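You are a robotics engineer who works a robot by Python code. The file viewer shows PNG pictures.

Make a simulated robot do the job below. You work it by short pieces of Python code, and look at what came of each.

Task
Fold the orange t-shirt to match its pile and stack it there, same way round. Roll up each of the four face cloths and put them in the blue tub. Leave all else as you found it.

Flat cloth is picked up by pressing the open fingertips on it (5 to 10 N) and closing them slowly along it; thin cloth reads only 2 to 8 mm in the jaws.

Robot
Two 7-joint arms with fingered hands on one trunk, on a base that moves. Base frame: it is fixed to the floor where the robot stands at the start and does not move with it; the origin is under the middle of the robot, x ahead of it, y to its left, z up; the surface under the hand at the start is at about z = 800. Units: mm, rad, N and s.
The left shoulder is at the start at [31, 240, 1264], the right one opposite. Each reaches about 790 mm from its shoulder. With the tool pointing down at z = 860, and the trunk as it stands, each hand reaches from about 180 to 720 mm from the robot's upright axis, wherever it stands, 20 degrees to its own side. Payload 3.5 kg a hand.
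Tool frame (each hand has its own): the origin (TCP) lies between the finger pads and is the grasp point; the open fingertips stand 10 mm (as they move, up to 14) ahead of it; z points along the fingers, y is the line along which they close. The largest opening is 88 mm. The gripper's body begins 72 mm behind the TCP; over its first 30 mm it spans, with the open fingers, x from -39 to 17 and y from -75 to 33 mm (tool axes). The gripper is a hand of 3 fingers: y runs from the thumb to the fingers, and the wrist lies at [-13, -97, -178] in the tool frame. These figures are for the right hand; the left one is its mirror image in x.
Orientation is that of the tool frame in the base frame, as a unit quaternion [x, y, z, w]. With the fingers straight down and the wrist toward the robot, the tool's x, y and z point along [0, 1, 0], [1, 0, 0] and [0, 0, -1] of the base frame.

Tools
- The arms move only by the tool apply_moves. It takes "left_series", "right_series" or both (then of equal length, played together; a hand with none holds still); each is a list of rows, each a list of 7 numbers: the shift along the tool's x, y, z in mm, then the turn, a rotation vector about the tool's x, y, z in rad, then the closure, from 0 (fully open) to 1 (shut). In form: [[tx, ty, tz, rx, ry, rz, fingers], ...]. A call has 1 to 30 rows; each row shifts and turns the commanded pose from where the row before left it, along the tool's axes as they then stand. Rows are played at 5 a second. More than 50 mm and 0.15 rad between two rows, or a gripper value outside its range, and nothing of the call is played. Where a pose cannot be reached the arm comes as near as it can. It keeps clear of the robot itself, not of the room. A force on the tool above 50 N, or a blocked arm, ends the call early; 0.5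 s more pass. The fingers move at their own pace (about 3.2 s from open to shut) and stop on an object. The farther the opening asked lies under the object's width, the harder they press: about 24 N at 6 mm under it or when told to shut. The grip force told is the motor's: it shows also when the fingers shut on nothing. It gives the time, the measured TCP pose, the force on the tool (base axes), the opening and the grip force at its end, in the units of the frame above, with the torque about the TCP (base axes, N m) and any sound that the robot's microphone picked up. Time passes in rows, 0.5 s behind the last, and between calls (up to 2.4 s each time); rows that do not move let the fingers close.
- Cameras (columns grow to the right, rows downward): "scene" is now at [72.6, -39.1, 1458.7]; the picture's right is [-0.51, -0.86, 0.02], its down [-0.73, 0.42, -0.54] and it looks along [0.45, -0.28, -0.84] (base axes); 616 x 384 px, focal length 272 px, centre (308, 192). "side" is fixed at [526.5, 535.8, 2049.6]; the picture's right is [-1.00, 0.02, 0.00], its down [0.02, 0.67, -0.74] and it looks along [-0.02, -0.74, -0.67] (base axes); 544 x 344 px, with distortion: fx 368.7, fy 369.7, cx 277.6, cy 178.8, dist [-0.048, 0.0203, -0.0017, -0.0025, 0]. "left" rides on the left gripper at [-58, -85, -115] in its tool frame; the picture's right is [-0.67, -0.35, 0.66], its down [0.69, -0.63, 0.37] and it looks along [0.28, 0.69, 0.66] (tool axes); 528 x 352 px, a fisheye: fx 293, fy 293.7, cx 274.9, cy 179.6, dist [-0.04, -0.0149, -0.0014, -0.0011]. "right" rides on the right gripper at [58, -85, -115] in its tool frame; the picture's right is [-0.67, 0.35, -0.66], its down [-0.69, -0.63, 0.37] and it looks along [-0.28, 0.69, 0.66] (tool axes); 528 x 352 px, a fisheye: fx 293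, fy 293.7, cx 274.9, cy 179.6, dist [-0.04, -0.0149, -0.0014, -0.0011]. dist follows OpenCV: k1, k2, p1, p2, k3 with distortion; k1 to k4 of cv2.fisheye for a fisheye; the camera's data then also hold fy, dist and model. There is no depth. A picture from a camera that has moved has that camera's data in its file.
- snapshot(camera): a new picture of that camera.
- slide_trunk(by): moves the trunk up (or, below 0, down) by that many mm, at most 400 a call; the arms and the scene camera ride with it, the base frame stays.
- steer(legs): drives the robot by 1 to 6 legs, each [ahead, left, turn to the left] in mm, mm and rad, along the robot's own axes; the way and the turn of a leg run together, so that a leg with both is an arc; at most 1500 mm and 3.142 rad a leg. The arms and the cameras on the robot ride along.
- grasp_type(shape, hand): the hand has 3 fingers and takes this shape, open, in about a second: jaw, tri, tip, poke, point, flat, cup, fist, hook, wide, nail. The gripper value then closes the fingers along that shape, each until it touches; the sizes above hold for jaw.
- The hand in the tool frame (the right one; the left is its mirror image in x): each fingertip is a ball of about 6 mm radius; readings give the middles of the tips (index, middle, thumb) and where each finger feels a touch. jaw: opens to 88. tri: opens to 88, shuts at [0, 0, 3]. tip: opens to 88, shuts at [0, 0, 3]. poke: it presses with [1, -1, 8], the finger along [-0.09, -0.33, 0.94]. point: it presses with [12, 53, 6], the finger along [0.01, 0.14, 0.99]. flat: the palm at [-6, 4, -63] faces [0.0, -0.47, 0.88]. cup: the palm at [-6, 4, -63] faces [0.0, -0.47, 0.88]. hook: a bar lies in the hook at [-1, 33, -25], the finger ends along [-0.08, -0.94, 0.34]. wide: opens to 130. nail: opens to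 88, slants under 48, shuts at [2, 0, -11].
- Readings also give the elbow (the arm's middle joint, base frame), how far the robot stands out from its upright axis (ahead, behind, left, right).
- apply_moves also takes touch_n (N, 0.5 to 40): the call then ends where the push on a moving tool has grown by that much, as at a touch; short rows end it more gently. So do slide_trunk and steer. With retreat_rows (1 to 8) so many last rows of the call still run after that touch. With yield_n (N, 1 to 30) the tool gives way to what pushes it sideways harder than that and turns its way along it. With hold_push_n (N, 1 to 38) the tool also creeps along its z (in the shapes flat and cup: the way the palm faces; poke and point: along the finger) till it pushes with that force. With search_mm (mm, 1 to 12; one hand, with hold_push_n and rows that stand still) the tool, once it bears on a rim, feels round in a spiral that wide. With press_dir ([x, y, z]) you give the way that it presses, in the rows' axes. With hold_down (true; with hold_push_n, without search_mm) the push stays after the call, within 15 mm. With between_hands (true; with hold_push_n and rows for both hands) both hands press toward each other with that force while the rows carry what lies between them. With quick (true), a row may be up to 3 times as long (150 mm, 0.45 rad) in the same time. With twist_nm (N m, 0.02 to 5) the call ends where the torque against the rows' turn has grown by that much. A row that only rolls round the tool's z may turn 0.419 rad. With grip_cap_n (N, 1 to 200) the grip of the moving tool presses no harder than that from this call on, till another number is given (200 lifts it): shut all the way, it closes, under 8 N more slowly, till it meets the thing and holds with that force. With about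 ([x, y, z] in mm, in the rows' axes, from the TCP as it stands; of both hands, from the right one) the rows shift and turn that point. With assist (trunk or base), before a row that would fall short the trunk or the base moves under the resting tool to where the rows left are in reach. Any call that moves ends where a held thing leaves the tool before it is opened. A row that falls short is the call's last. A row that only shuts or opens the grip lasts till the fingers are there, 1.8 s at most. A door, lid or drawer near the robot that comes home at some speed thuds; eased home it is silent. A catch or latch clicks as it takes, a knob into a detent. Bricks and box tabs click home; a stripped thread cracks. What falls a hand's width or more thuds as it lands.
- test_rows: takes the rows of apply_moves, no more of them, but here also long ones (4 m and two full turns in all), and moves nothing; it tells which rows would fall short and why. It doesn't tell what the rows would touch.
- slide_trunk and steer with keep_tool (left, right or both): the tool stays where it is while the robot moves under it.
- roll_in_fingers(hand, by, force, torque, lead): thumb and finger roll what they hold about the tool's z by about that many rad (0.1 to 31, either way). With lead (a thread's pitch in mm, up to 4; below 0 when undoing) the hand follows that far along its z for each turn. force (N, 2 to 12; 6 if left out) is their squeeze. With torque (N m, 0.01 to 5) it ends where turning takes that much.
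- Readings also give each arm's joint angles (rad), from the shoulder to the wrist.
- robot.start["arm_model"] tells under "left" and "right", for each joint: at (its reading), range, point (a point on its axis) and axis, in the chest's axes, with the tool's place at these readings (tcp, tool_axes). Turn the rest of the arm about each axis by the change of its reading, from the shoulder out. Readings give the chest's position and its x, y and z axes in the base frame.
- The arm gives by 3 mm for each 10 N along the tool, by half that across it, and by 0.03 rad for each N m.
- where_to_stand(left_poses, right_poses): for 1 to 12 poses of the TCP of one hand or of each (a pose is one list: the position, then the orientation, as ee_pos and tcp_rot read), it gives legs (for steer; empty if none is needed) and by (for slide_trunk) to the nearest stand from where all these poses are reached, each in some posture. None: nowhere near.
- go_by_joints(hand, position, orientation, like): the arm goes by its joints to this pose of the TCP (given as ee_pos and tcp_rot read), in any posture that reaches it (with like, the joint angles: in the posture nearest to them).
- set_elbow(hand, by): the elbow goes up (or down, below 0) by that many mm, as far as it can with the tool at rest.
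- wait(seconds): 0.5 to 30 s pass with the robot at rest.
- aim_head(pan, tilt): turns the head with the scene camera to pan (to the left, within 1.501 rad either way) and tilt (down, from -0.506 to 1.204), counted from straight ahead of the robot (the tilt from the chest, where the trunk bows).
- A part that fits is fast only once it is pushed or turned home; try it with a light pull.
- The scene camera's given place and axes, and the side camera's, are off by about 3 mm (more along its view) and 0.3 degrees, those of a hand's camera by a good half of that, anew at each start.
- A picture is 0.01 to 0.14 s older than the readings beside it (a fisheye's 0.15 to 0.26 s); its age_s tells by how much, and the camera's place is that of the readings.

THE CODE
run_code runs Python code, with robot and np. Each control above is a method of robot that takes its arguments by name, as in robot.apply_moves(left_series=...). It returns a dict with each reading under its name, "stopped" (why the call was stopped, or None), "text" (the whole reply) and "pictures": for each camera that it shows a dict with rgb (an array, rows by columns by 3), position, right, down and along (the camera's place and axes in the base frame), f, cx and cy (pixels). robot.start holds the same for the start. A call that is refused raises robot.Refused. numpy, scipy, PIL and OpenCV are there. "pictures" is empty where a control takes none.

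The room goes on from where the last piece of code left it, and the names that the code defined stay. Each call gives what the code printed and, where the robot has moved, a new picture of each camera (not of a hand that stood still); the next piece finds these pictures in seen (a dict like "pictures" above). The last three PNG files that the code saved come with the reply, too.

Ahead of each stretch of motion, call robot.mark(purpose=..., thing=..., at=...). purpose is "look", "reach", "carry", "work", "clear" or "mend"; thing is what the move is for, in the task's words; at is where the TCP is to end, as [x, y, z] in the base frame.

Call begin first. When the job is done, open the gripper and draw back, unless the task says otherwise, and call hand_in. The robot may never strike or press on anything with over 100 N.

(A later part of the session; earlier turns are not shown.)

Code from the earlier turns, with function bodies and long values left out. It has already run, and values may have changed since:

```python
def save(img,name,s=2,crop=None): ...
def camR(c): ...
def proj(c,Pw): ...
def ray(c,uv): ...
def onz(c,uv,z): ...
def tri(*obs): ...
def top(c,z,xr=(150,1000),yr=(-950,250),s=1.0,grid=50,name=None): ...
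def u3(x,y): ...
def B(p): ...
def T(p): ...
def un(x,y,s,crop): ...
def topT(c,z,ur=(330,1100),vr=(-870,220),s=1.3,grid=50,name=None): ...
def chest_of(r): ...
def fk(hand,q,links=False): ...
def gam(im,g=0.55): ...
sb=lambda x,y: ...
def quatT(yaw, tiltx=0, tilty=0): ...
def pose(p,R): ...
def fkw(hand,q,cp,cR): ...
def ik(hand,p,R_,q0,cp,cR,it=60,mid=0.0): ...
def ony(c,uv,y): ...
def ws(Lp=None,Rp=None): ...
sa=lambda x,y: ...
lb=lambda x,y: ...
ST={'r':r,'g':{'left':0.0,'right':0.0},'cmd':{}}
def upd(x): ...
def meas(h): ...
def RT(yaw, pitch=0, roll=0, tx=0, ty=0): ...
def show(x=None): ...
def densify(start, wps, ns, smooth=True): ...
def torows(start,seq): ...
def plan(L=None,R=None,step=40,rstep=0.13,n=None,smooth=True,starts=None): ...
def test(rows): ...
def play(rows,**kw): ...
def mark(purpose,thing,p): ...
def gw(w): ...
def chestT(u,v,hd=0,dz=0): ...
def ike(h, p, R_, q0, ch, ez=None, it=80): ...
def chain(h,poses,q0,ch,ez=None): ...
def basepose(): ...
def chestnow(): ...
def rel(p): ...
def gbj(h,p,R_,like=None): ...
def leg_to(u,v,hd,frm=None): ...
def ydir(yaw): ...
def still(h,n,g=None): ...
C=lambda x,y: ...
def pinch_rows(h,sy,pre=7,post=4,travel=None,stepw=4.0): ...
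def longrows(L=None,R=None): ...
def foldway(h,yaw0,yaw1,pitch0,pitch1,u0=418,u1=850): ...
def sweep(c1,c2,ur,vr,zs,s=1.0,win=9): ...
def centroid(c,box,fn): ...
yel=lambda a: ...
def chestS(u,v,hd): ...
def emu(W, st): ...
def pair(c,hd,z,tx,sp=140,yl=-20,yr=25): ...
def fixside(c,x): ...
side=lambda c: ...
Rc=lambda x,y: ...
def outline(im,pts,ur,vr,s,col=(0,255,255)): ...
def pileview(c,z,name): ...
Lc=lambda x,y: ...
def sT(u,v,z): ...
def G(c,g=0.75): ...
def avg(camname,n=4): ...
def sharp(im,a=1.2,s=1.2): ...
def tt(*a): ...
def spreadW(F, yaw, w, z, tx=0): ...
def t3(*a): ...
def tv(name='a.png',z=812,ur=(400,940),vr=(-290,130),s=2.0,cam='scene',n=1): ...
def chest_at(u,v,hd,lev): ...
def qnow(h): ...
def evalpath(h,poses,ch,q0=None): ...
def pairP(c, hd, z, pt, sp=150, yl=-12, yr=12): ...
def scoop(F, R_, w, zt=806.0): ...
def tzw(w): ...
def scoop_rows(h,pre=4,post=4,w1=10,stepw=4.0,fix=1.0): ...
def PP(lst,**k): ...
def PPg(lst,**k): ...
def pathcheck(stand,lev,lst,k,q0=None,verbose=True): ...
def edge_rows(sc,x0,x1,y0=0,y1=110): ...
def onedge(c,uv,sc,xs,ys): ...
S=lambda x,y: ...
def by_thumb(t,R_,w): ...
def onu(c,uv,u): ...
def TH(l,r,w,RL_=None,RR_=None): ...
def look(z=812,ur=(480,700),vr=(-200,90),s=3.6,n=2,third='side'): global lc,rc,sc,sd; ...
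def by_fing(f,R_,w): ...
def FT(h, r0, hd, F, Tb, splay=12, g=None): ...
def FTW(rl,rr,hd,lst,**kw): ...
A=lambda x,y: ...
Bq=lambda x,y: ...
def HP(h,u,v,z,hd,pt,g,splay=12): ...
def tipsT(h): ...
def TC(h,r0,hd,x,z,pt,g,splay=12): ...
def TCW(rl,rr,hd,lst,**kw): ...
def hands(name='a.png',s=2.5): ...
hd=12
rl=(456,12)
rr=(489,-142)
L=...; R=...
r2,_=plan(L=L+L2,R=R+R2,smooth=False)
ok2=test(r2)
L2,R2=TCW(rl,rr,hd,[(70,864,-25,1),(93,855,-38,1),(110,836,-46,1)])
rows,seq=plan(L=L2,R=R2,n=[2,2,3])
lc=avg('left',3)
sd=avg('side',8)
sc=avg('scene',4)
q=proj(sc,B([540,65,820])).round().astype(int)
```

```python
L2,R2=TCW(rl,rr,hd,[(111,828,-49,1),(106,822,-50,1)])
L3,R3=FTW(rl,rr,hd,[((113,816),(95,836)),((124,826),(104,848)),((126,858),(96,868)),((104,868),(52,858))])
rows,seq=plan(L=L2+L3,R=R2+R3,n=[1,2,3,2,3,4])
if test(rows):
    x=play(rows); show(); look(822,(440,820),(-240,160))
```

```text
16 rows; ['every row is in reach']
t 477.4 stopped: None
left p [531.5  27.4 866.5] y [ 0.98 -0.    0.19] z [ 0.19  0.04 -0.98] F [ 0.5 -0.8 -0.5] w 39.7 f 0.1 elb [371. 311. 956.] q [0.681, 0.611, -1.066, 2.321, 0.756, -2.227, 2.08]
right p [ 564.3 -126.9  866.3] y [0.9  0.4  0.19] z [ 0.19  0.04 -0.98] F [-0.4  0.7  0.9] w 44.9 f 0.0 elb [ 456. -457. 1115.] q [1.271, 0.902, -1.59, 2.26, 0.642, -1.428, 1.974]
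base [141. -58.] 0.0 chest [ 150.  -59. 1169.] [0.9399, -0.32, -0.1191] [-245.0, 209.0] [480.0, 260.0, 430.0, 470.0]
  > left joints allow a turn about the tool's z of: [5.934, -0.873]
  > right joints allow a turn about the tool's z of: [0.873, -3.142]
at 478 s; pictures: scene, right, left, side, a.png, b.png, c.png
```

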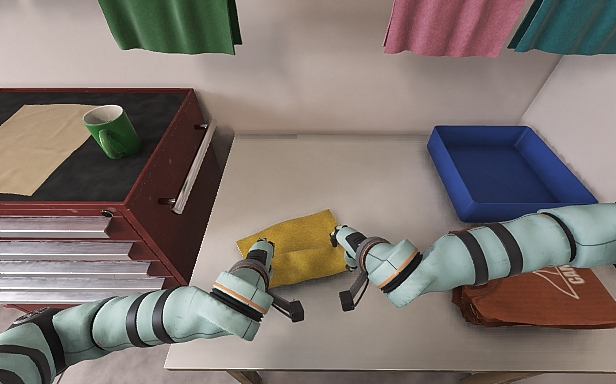

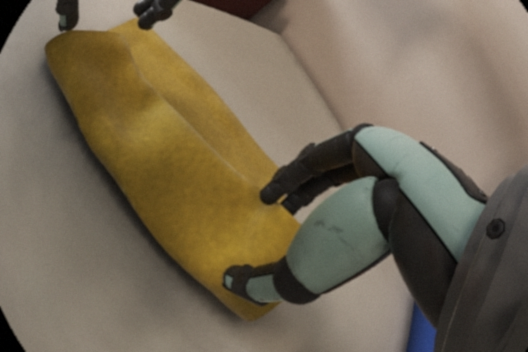

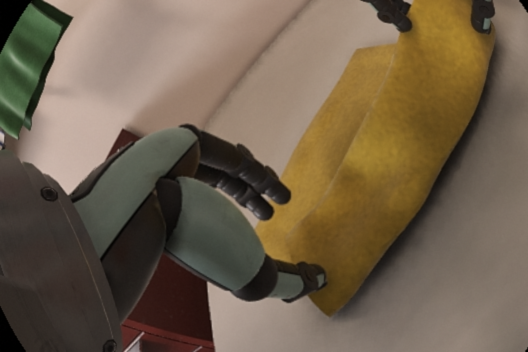

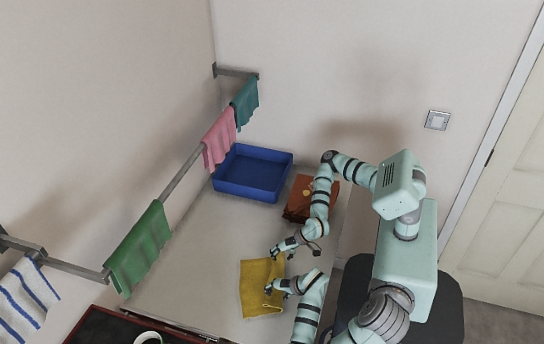

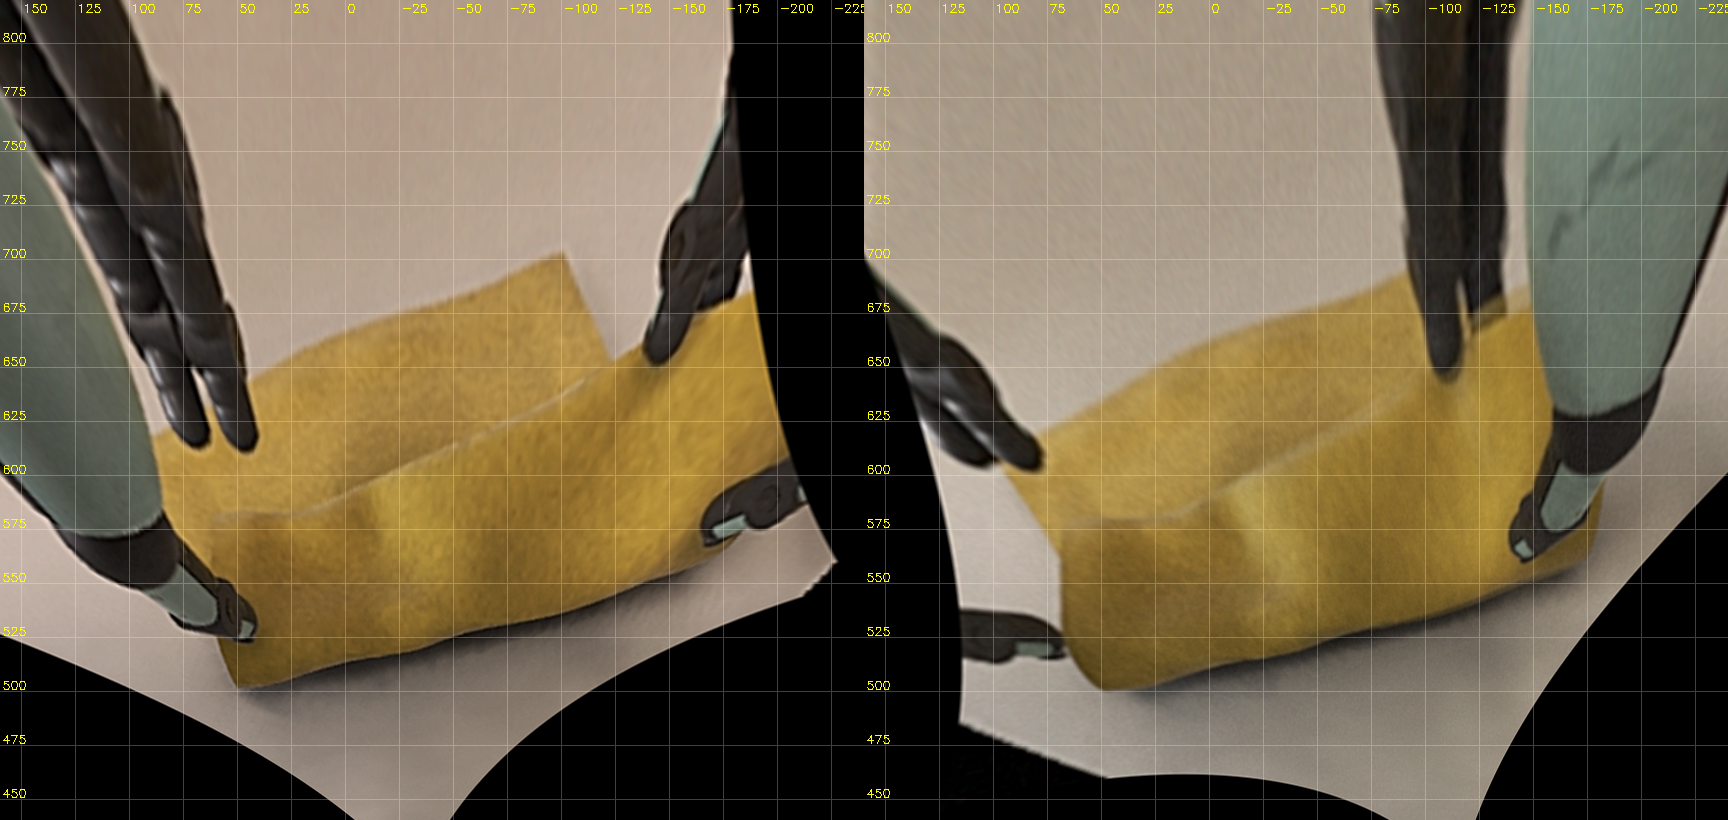

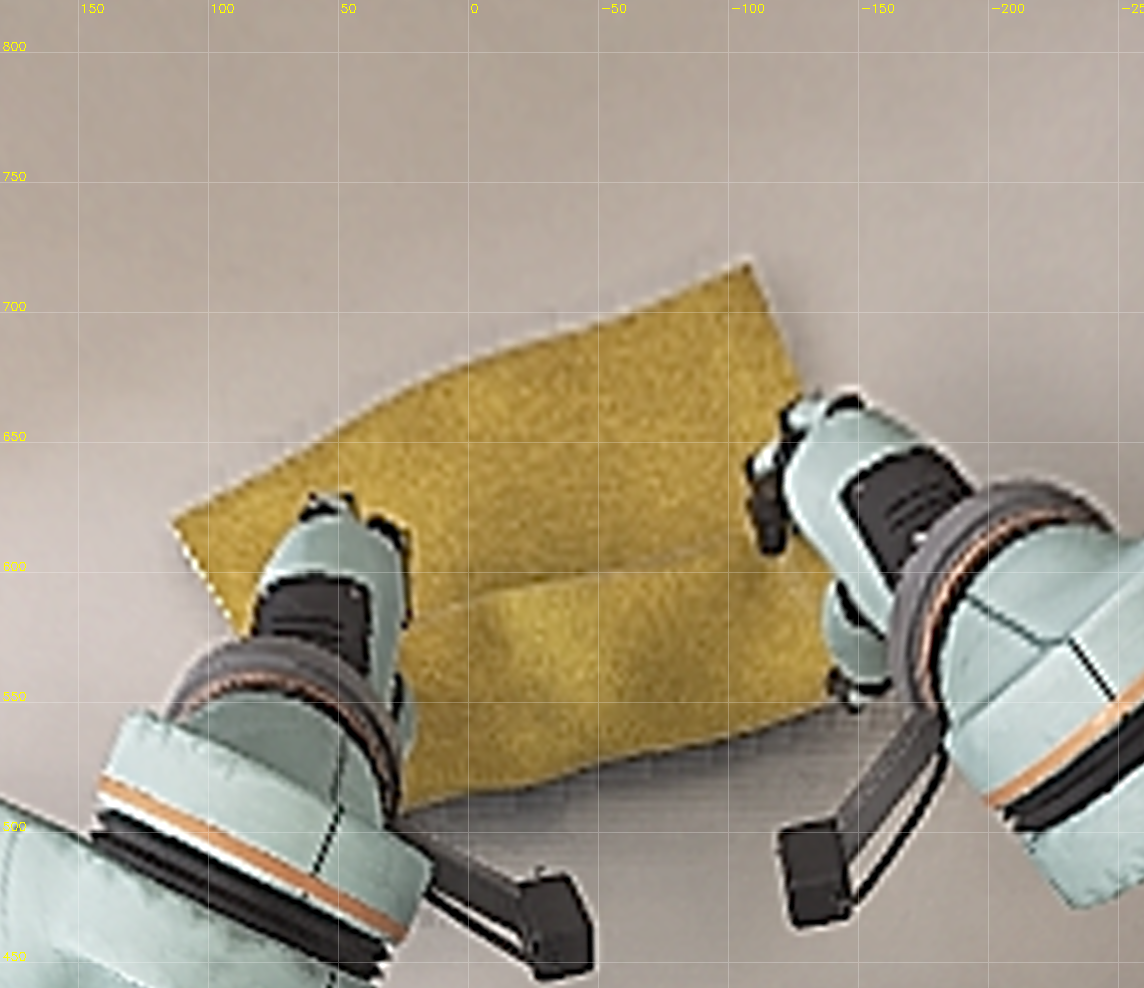

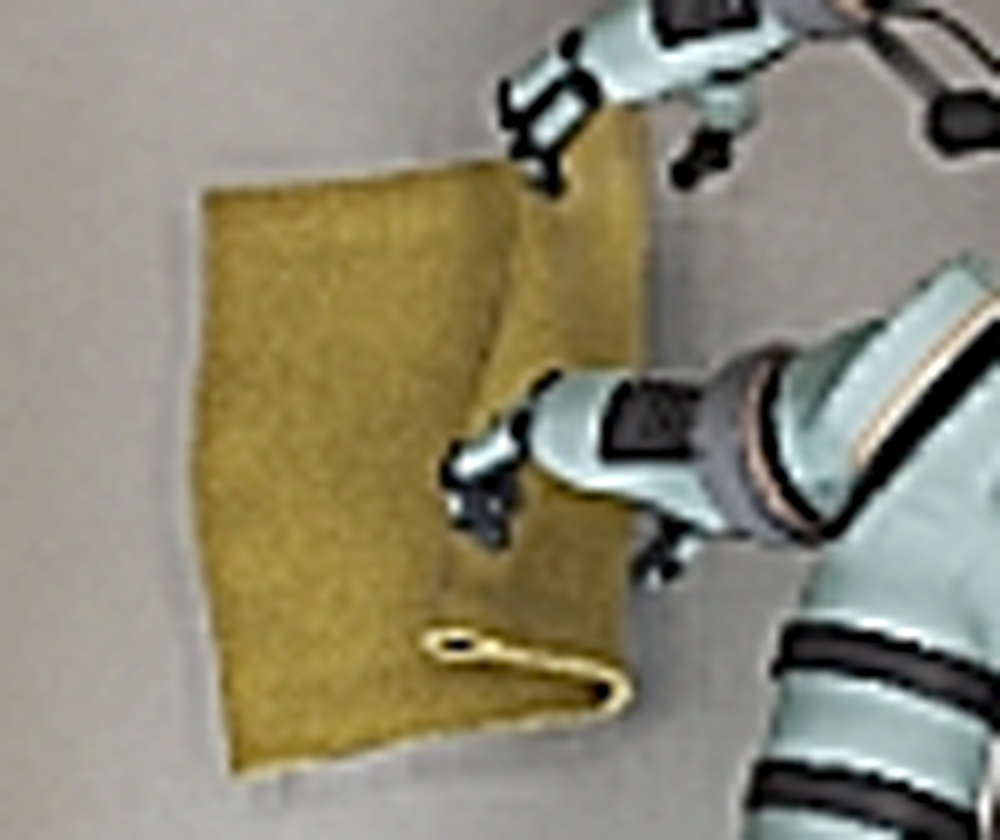

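```python
lc=avg('left',3); rc=avg('right',3); sd=avg('side',8); sc=avg('scene',4)
save(gam(sharp(rc['rgb']),0.7),'a.png',6,(190,120,350,280))
save(gam(sharp(lc['rgb']),0.7),'b.png',7,(350,0,510,110))
q=proj(side(sd),B([540,65,820])).round().astype(int)
save(gam(sd['rgb'],0.8),'c.png',28,(q[0]-18,q[1]-16,q[0]+16,q[1]+14))
print(ST['r']['text'])
```

```text
time_s: 477.4
left_ee_pos: [511.2, -148.0, 866.5]
left_tcp_rot: [0.811, 0.577, 0.07, 0.066]
left_wrist_force: [0.2, -0.9, -0.5]
left_ft_torque: [0.04, -0.29, 0.08]
left_grip_width: 39.7
left_finger_force: 0.1
left_shape: jaw
left_fingertips: [[-4.7, 26.9, 4.0], [9.8, 26.4, 3.5], [0.1, -27.7, 2.6]]
left_joint angles: [0.681, 0.611, -1.066, 2.321, 0.756, -2.227, 2.08]
left_elbow: [452.0, 173.0, 956.0]
right_ee_pos: [491.7, -304.6, 866.3]
right_tcp_rot: [0.674, 0.732, 0.056, 0.077]
right_wrist_force: [-0.1, 0.8, 0.9]
right_ft_torque: [-0.14, 0.0, -0.08]
right_grip_width: 44.9
right_finger_force: 0.0
right_shape: jaw
right_fingertips: [[4.9, 30.9, 3.2], [-8.1, 30.8, 2.4], [0.4, -27.1, 2.4]]
right_joint angles: [1.271, 0.902, -1.59, 2.26, 0.642, -1.428, 1.974]
right_elbow: [281.9, -581.0, 1115.0]
left joints allow a turn about the tool's z of: [5.934, -0.873]
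right joints allow a turn about the tool's z of: [0.873, -3.142]
trunk travel left (down, up): [-245.0, 209.0]
robot x, y, heading: [114.1, -101.4, -0.333]
stands out: [480.0, 260.0, 430.0, 470.0]
chest position: [122.4, -104.7, 1168.7]
chest axes: [[0.9399, -0.32, -0.1191], [0.3224, 0.9466, 0.0005], [0.1126, -0.0388, 0.9929]]
head pan, tilt: [0.0, 0.721]
at 478 s; pictures: a.png, b.png, c.png
```

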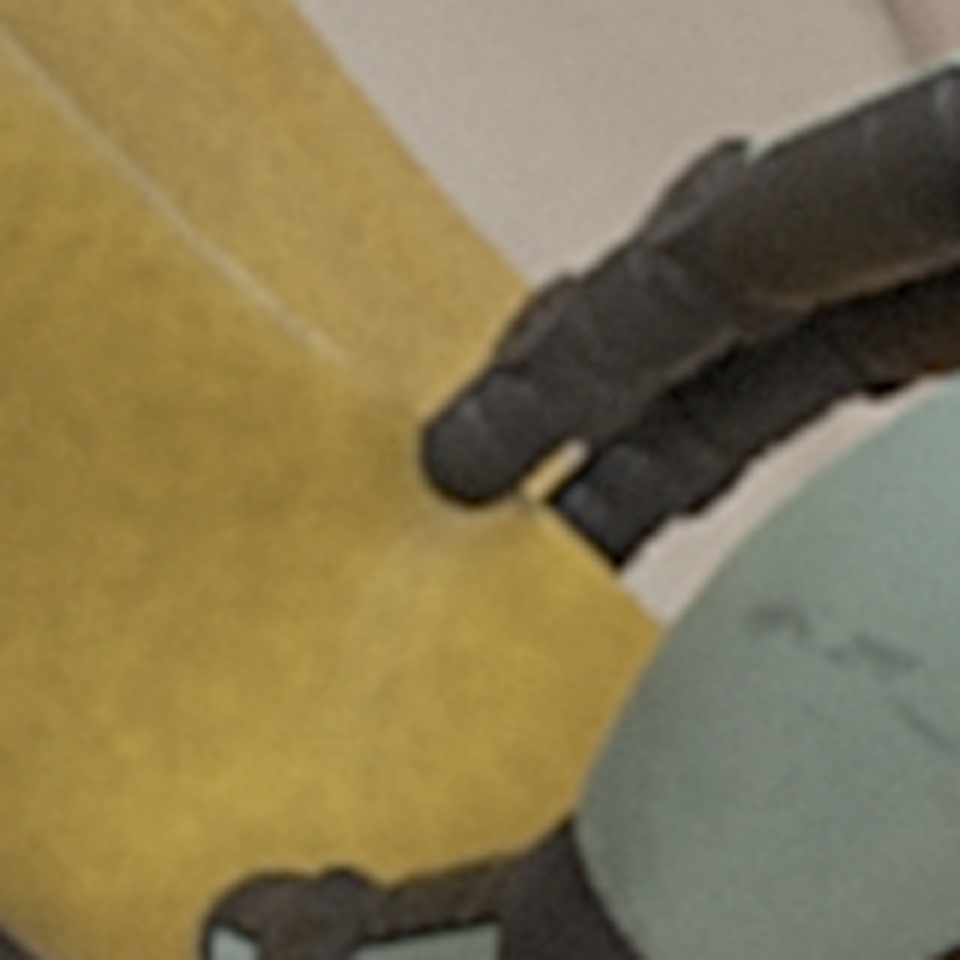

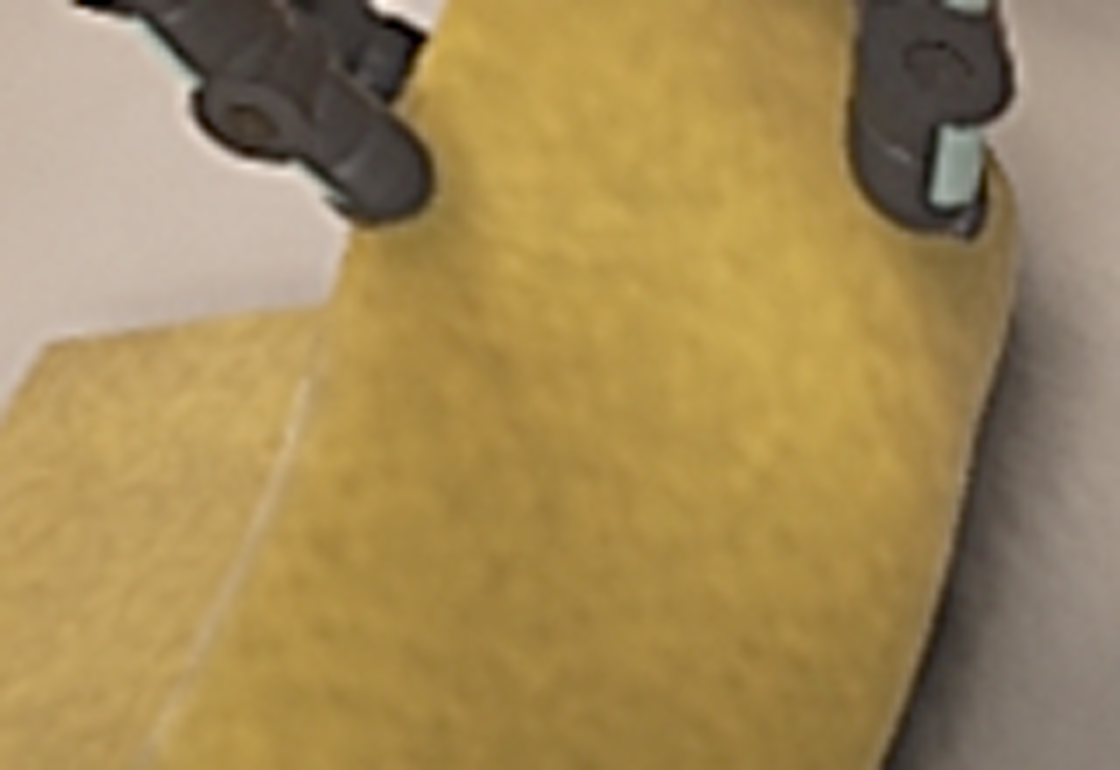

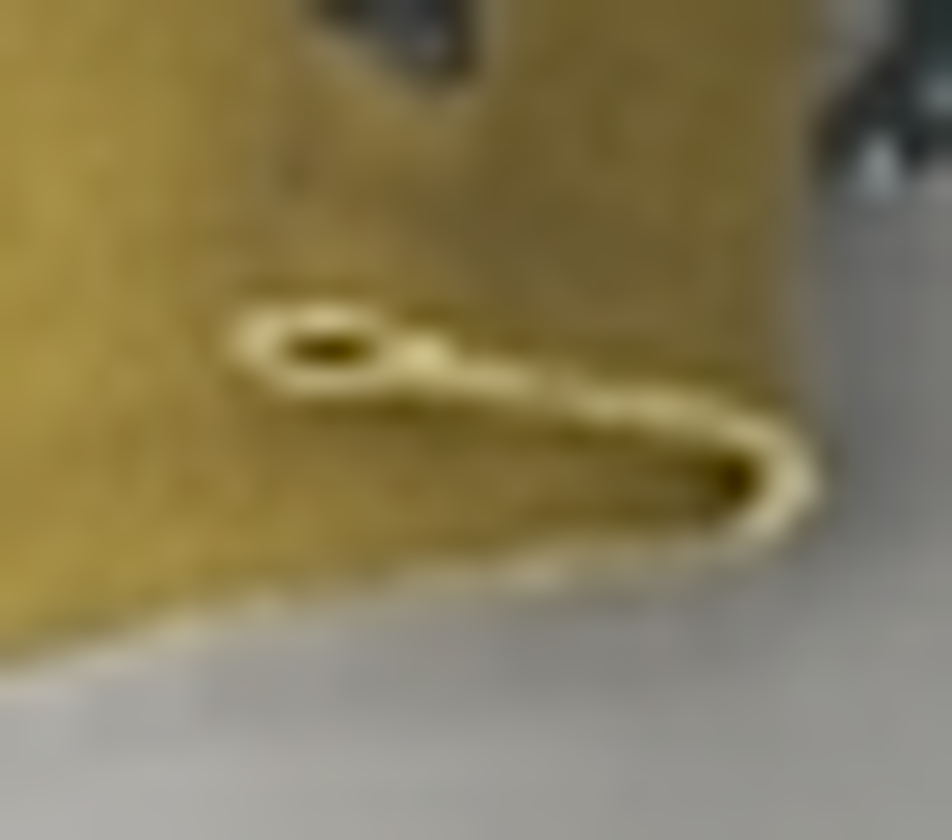

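```python
L=[FT('left',rl,hd,F,Tb) for F,Tb in [((122,858),(50,856)),((134,838),(42,836)),((134,817.5),(38,813))]]
R=[FT('right',rr,hd,F,Tb) for F,Tb in [((122,856),(50,856)),((132,838),(40,836)),((134,819),(38,813))]]
print([round(88*(1-a[2]),1) for a in L])
rows,seq=plan(L=L,R=R,n=[4,4,3])
if test(rows):
    mark('mend','yellow face cloth',L[-1][0]); x=play(rows); show(); look(822,(440,820),(-240,160)); hands(s=2.2)
```

```text
[61.6, 82.1, 86.3]
11 rows; ['every row is in reach']
t 481.1 stopped: None
left p [539.8  30.  818.5] y [ 1.   -0.    0.04] z [ 0.04  0.01 -1.  ] F [-0.3 -0.5  0.5] w 84.4 f 0.0 elb [368. 319. 958.] q [0.672, 0.634, -1.059, 2.176, 0.775, -1.995, 1.974]
right p [ 572.6 -123.2  818.7] y [0.91 0.4  0.06] z [ 0.06  0.01 -1.  ] F [-1.5  0.6  2.1] w 80.9 f 0.1 elb [ 462. -442. 1102.] q [1.253, 0.836, -1.62, 2.087, 0.702, -1.269, 1.866]
base [141. -58.] 0.0 chest [ 150.  -58. 1169.] [0.9398, -0.3201, -0.1193] [-245.0, 209.0] [490.0, 260.0, 440.0, 460.0]
  > left joints allow a turn about the tool's z of: [5.585, -1.047]
  > right joints allow a turn about the tool's z of: [1.396, -3.491]
at 485 s; pictures: scene, right, left, side, b.png, c.png, a.png
```

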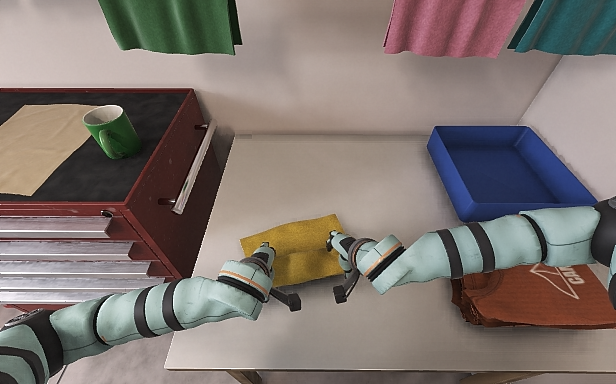

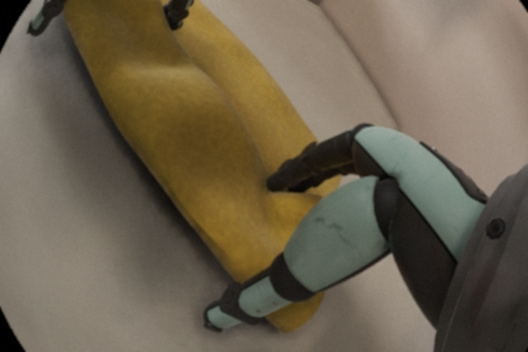

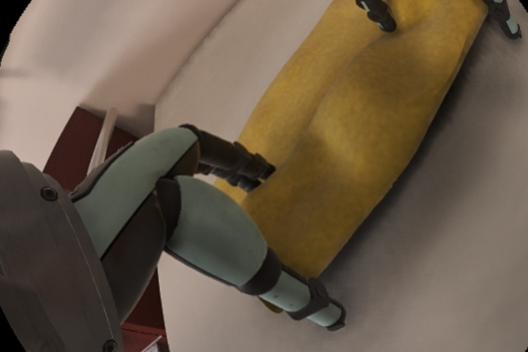

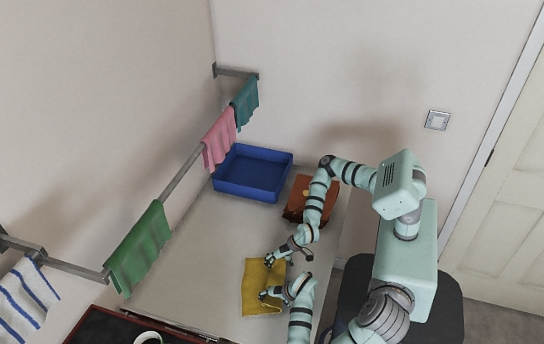

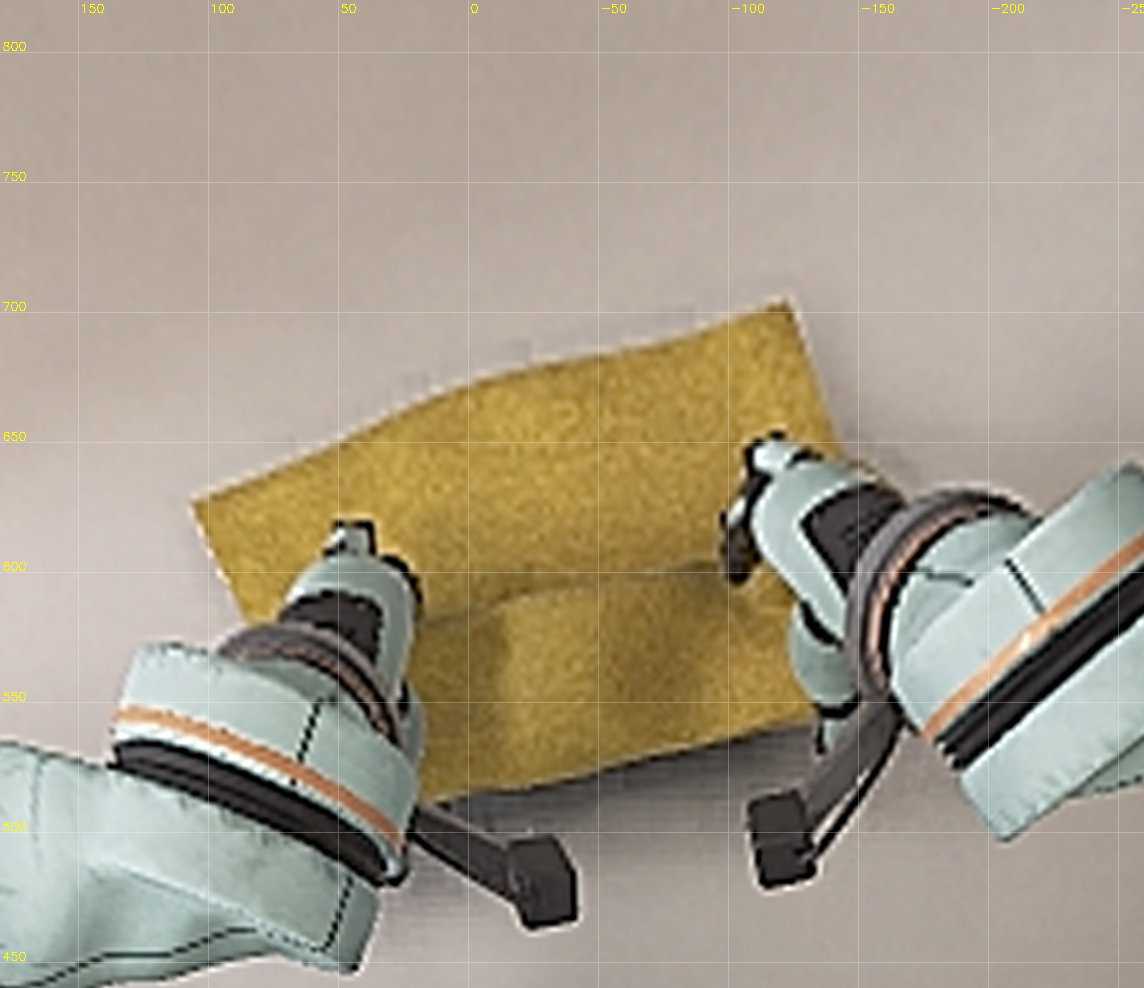

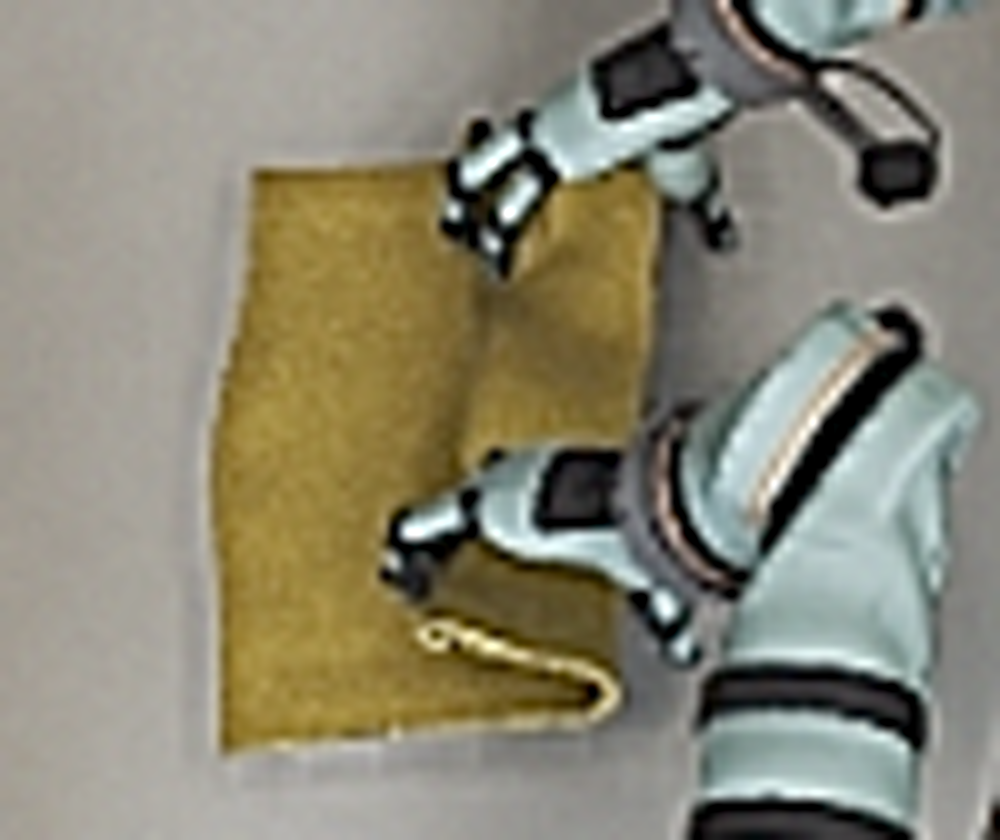

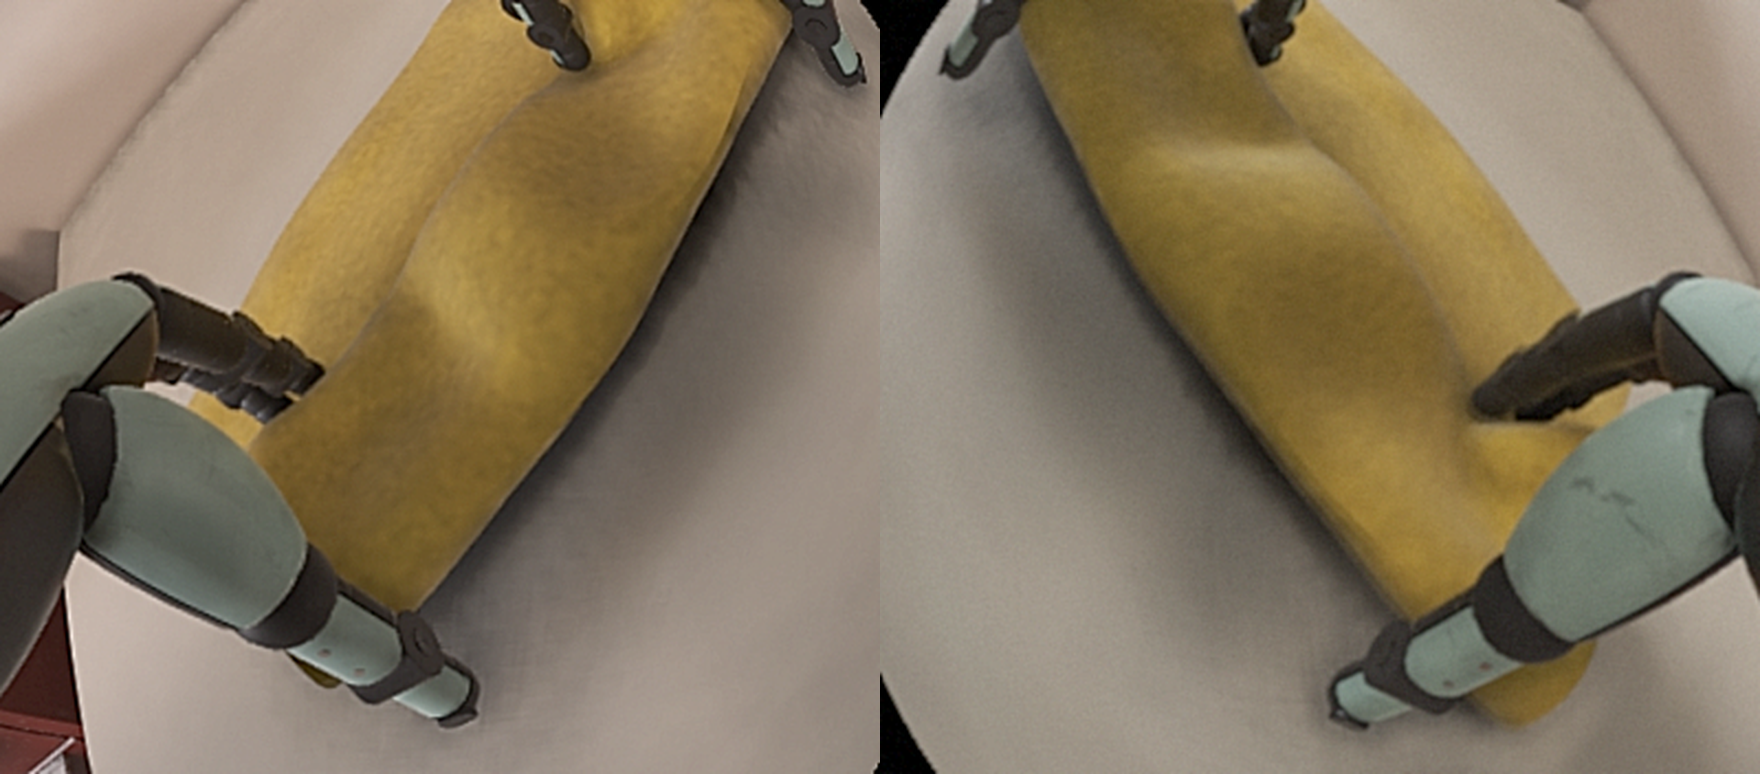

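```python
L=[FT('left',rl,hd,F,Tb) for F,Tb in [((116,817),(33,811)),((96,817),(31,809))]]
R=[FT('right',rr,hd,F,Tb) for F,Tb in [((116,820),(36,811)),((98,820),(35,809))]]
print([round(88*(1-a[2]),1) for a in L])
rows,seq=plan(L=L,R=R,n=[3,4],smooth=False)
if test(rows):
    mark('work','yellow face cloth',L[-1][0]); x=play(rows); show(); look(822,(440,820),(-240,160)); hands(s=2.2)
```

```text
[73.1, 55.0]
7 rows; ['every row is in reach']
t 487.4 stopped: None
left p [517.9  25.1 816. ] y [ 0.99 -0.    0.12] z [ 0.12  0.02 -0.99] F [ 1.1 -0.7  1.2] w 31.0 f 10.2 elb [351. 314. 944.] q [0.611, 0.607, -1.124, 2.232, 0.63, -2.059, 2.026]
right p [ 553.5 -128.5  817.7] y [0.9  0.4  0.16] z [ 0.17  0.03 -0.99] F [-1.4 -0.4  1. ] w 46.1 f 19.9 elb [ 447. -454. 1080.] q [1.155, 0.852, -1.62, 2.182, 0.518, -1.393, 1.96]
base [141. -58.] 0.0 chest [ 150.  -59. 1169.] [0.9399, -0.3201, -0.1191] [-245.0, 209.0] [470.0, 260.0, 440.0, 470.0]
  > left joints allow a turn about the tool's z of: [1.571, -1.047]
  > right joints allow a turn about the tool's z of: [1.571, -3.491]
at 488 s; pictures: scene, right, left, side, b.png, c.png, a.png
```

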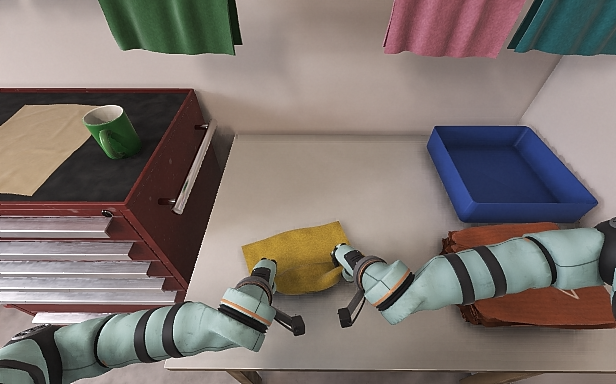

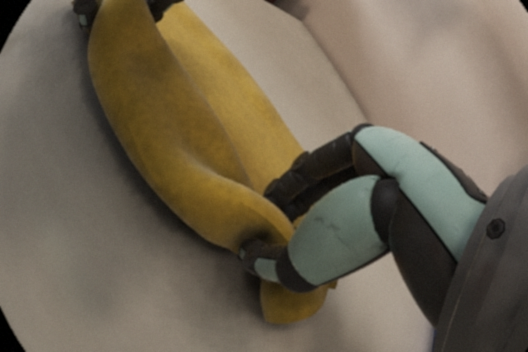

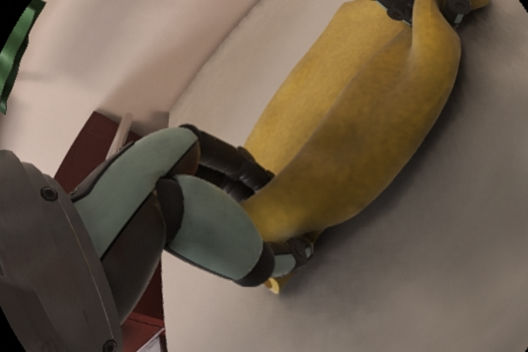

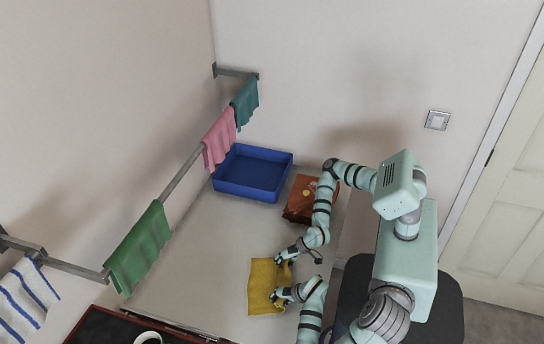

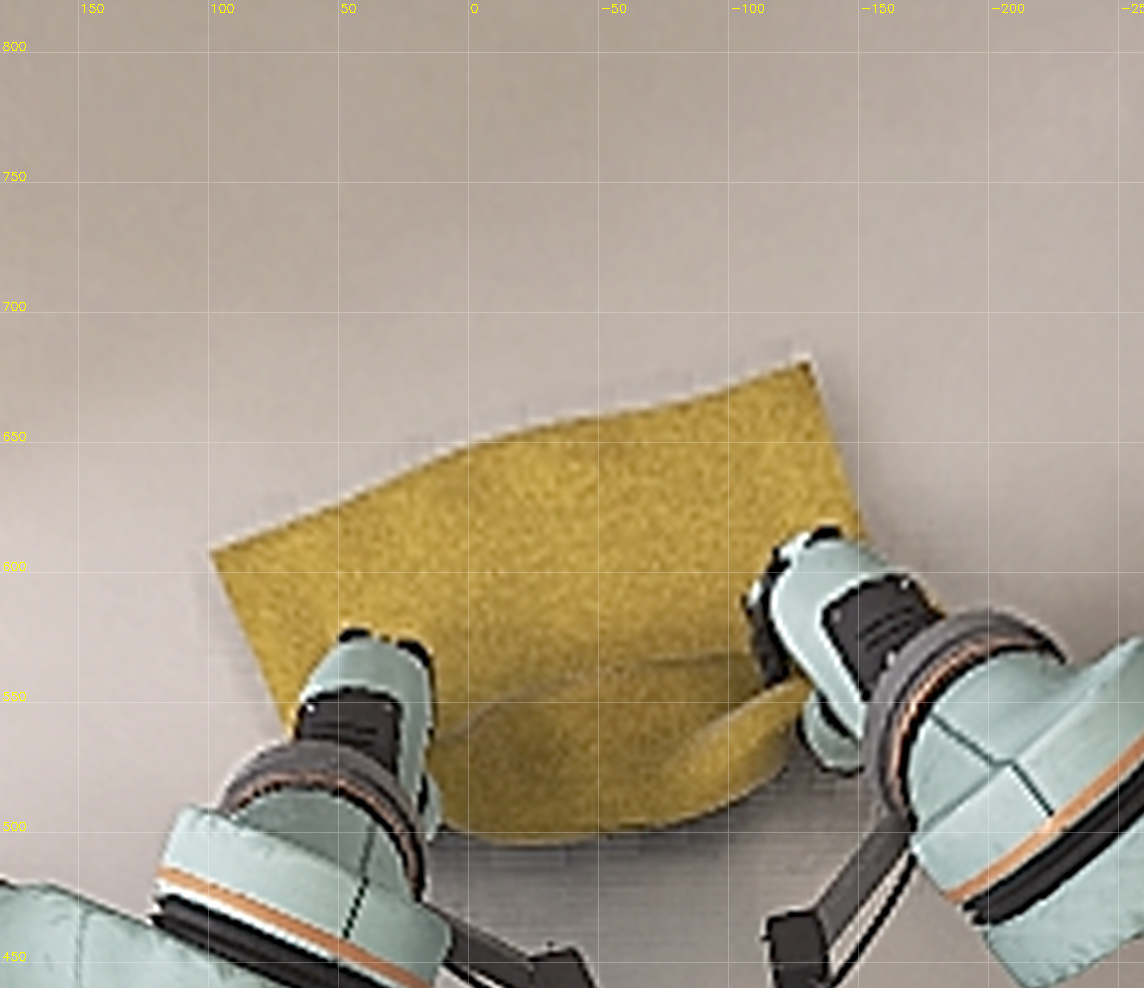

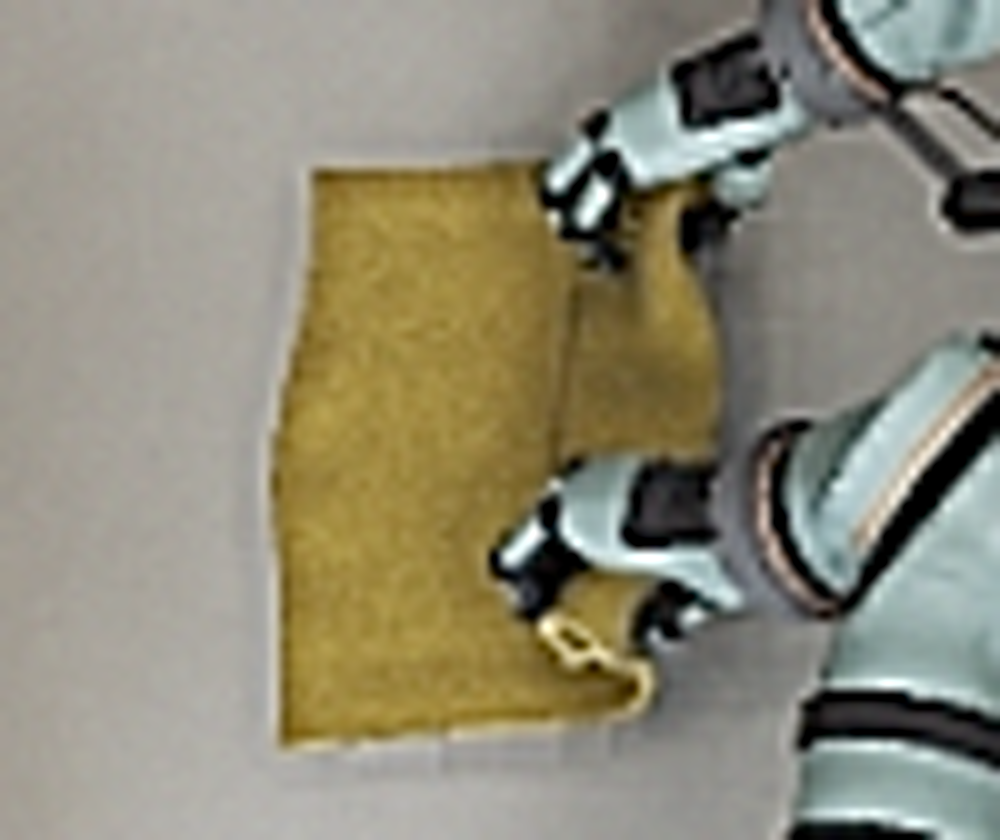

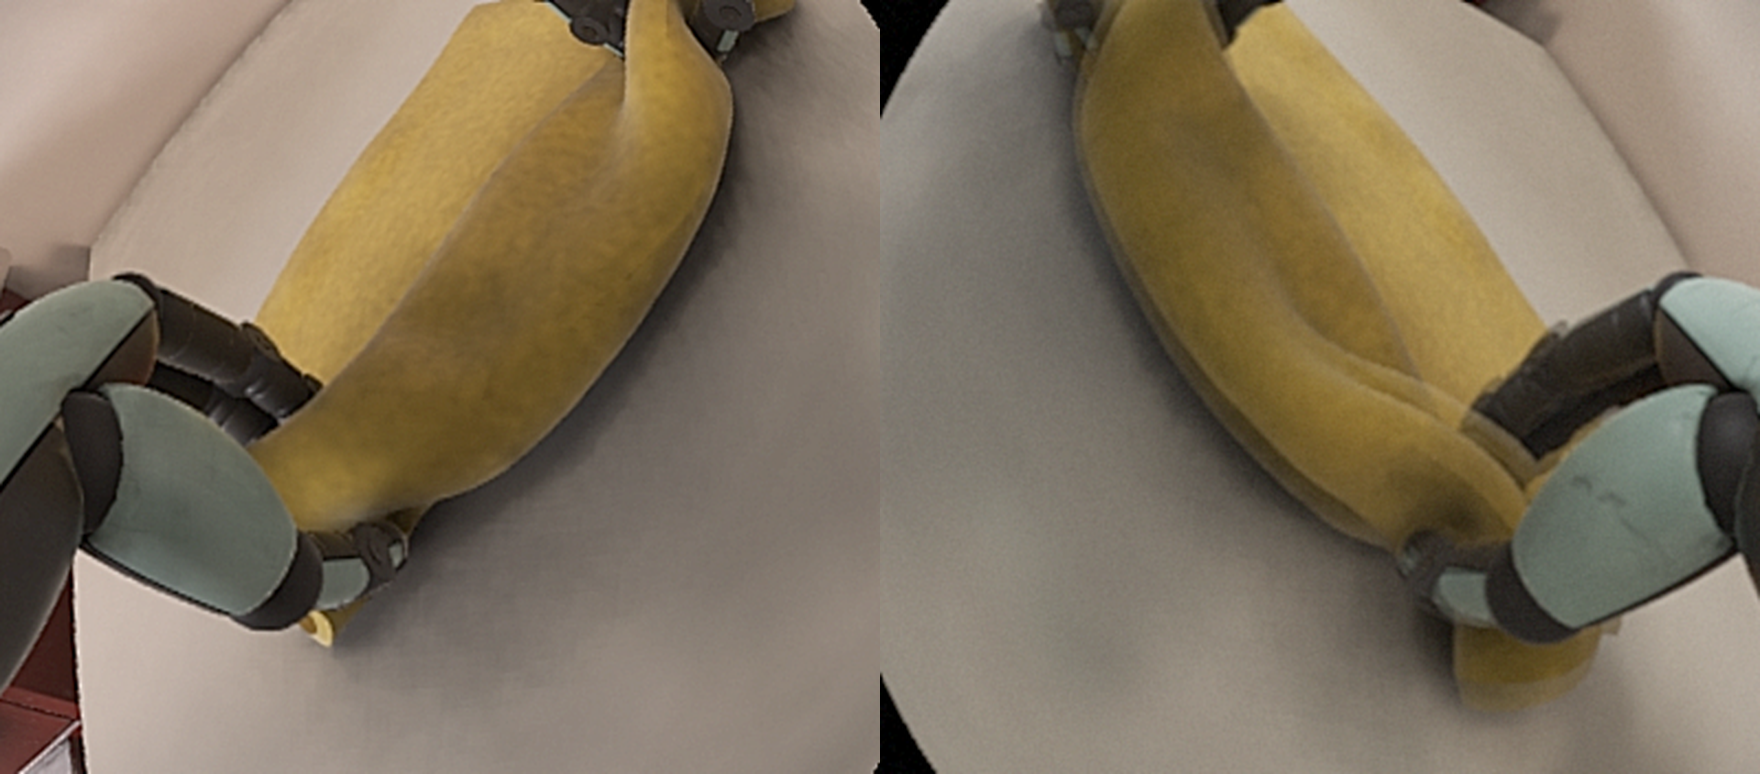

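```python
look(822,(440,820),(-240,160)); hands(s=2.2)
q=proj(side(sd),B([530,60,820])).round().astype(int)
sd=avg('side',8); save(gam(sd['rgb'],0.8),'c.png',24,(q[0]-20,q[1]-22,q[0]+20,q[1]+14))
print(ST['r']['left_fingertips'],ST['r']['right_fingertips'])
```

```text
[[-5.3, 22.7, 3.5], [9.0, 24.7, 1.6], [-2.1, -5.0, -2.4]] [[4.3, 28.0, 2.8], [-9.6, 31.8, 3.1], [1.1, -25.2, 3.4]]
at 488 s; pictures: b.png, a.png, c.png
```

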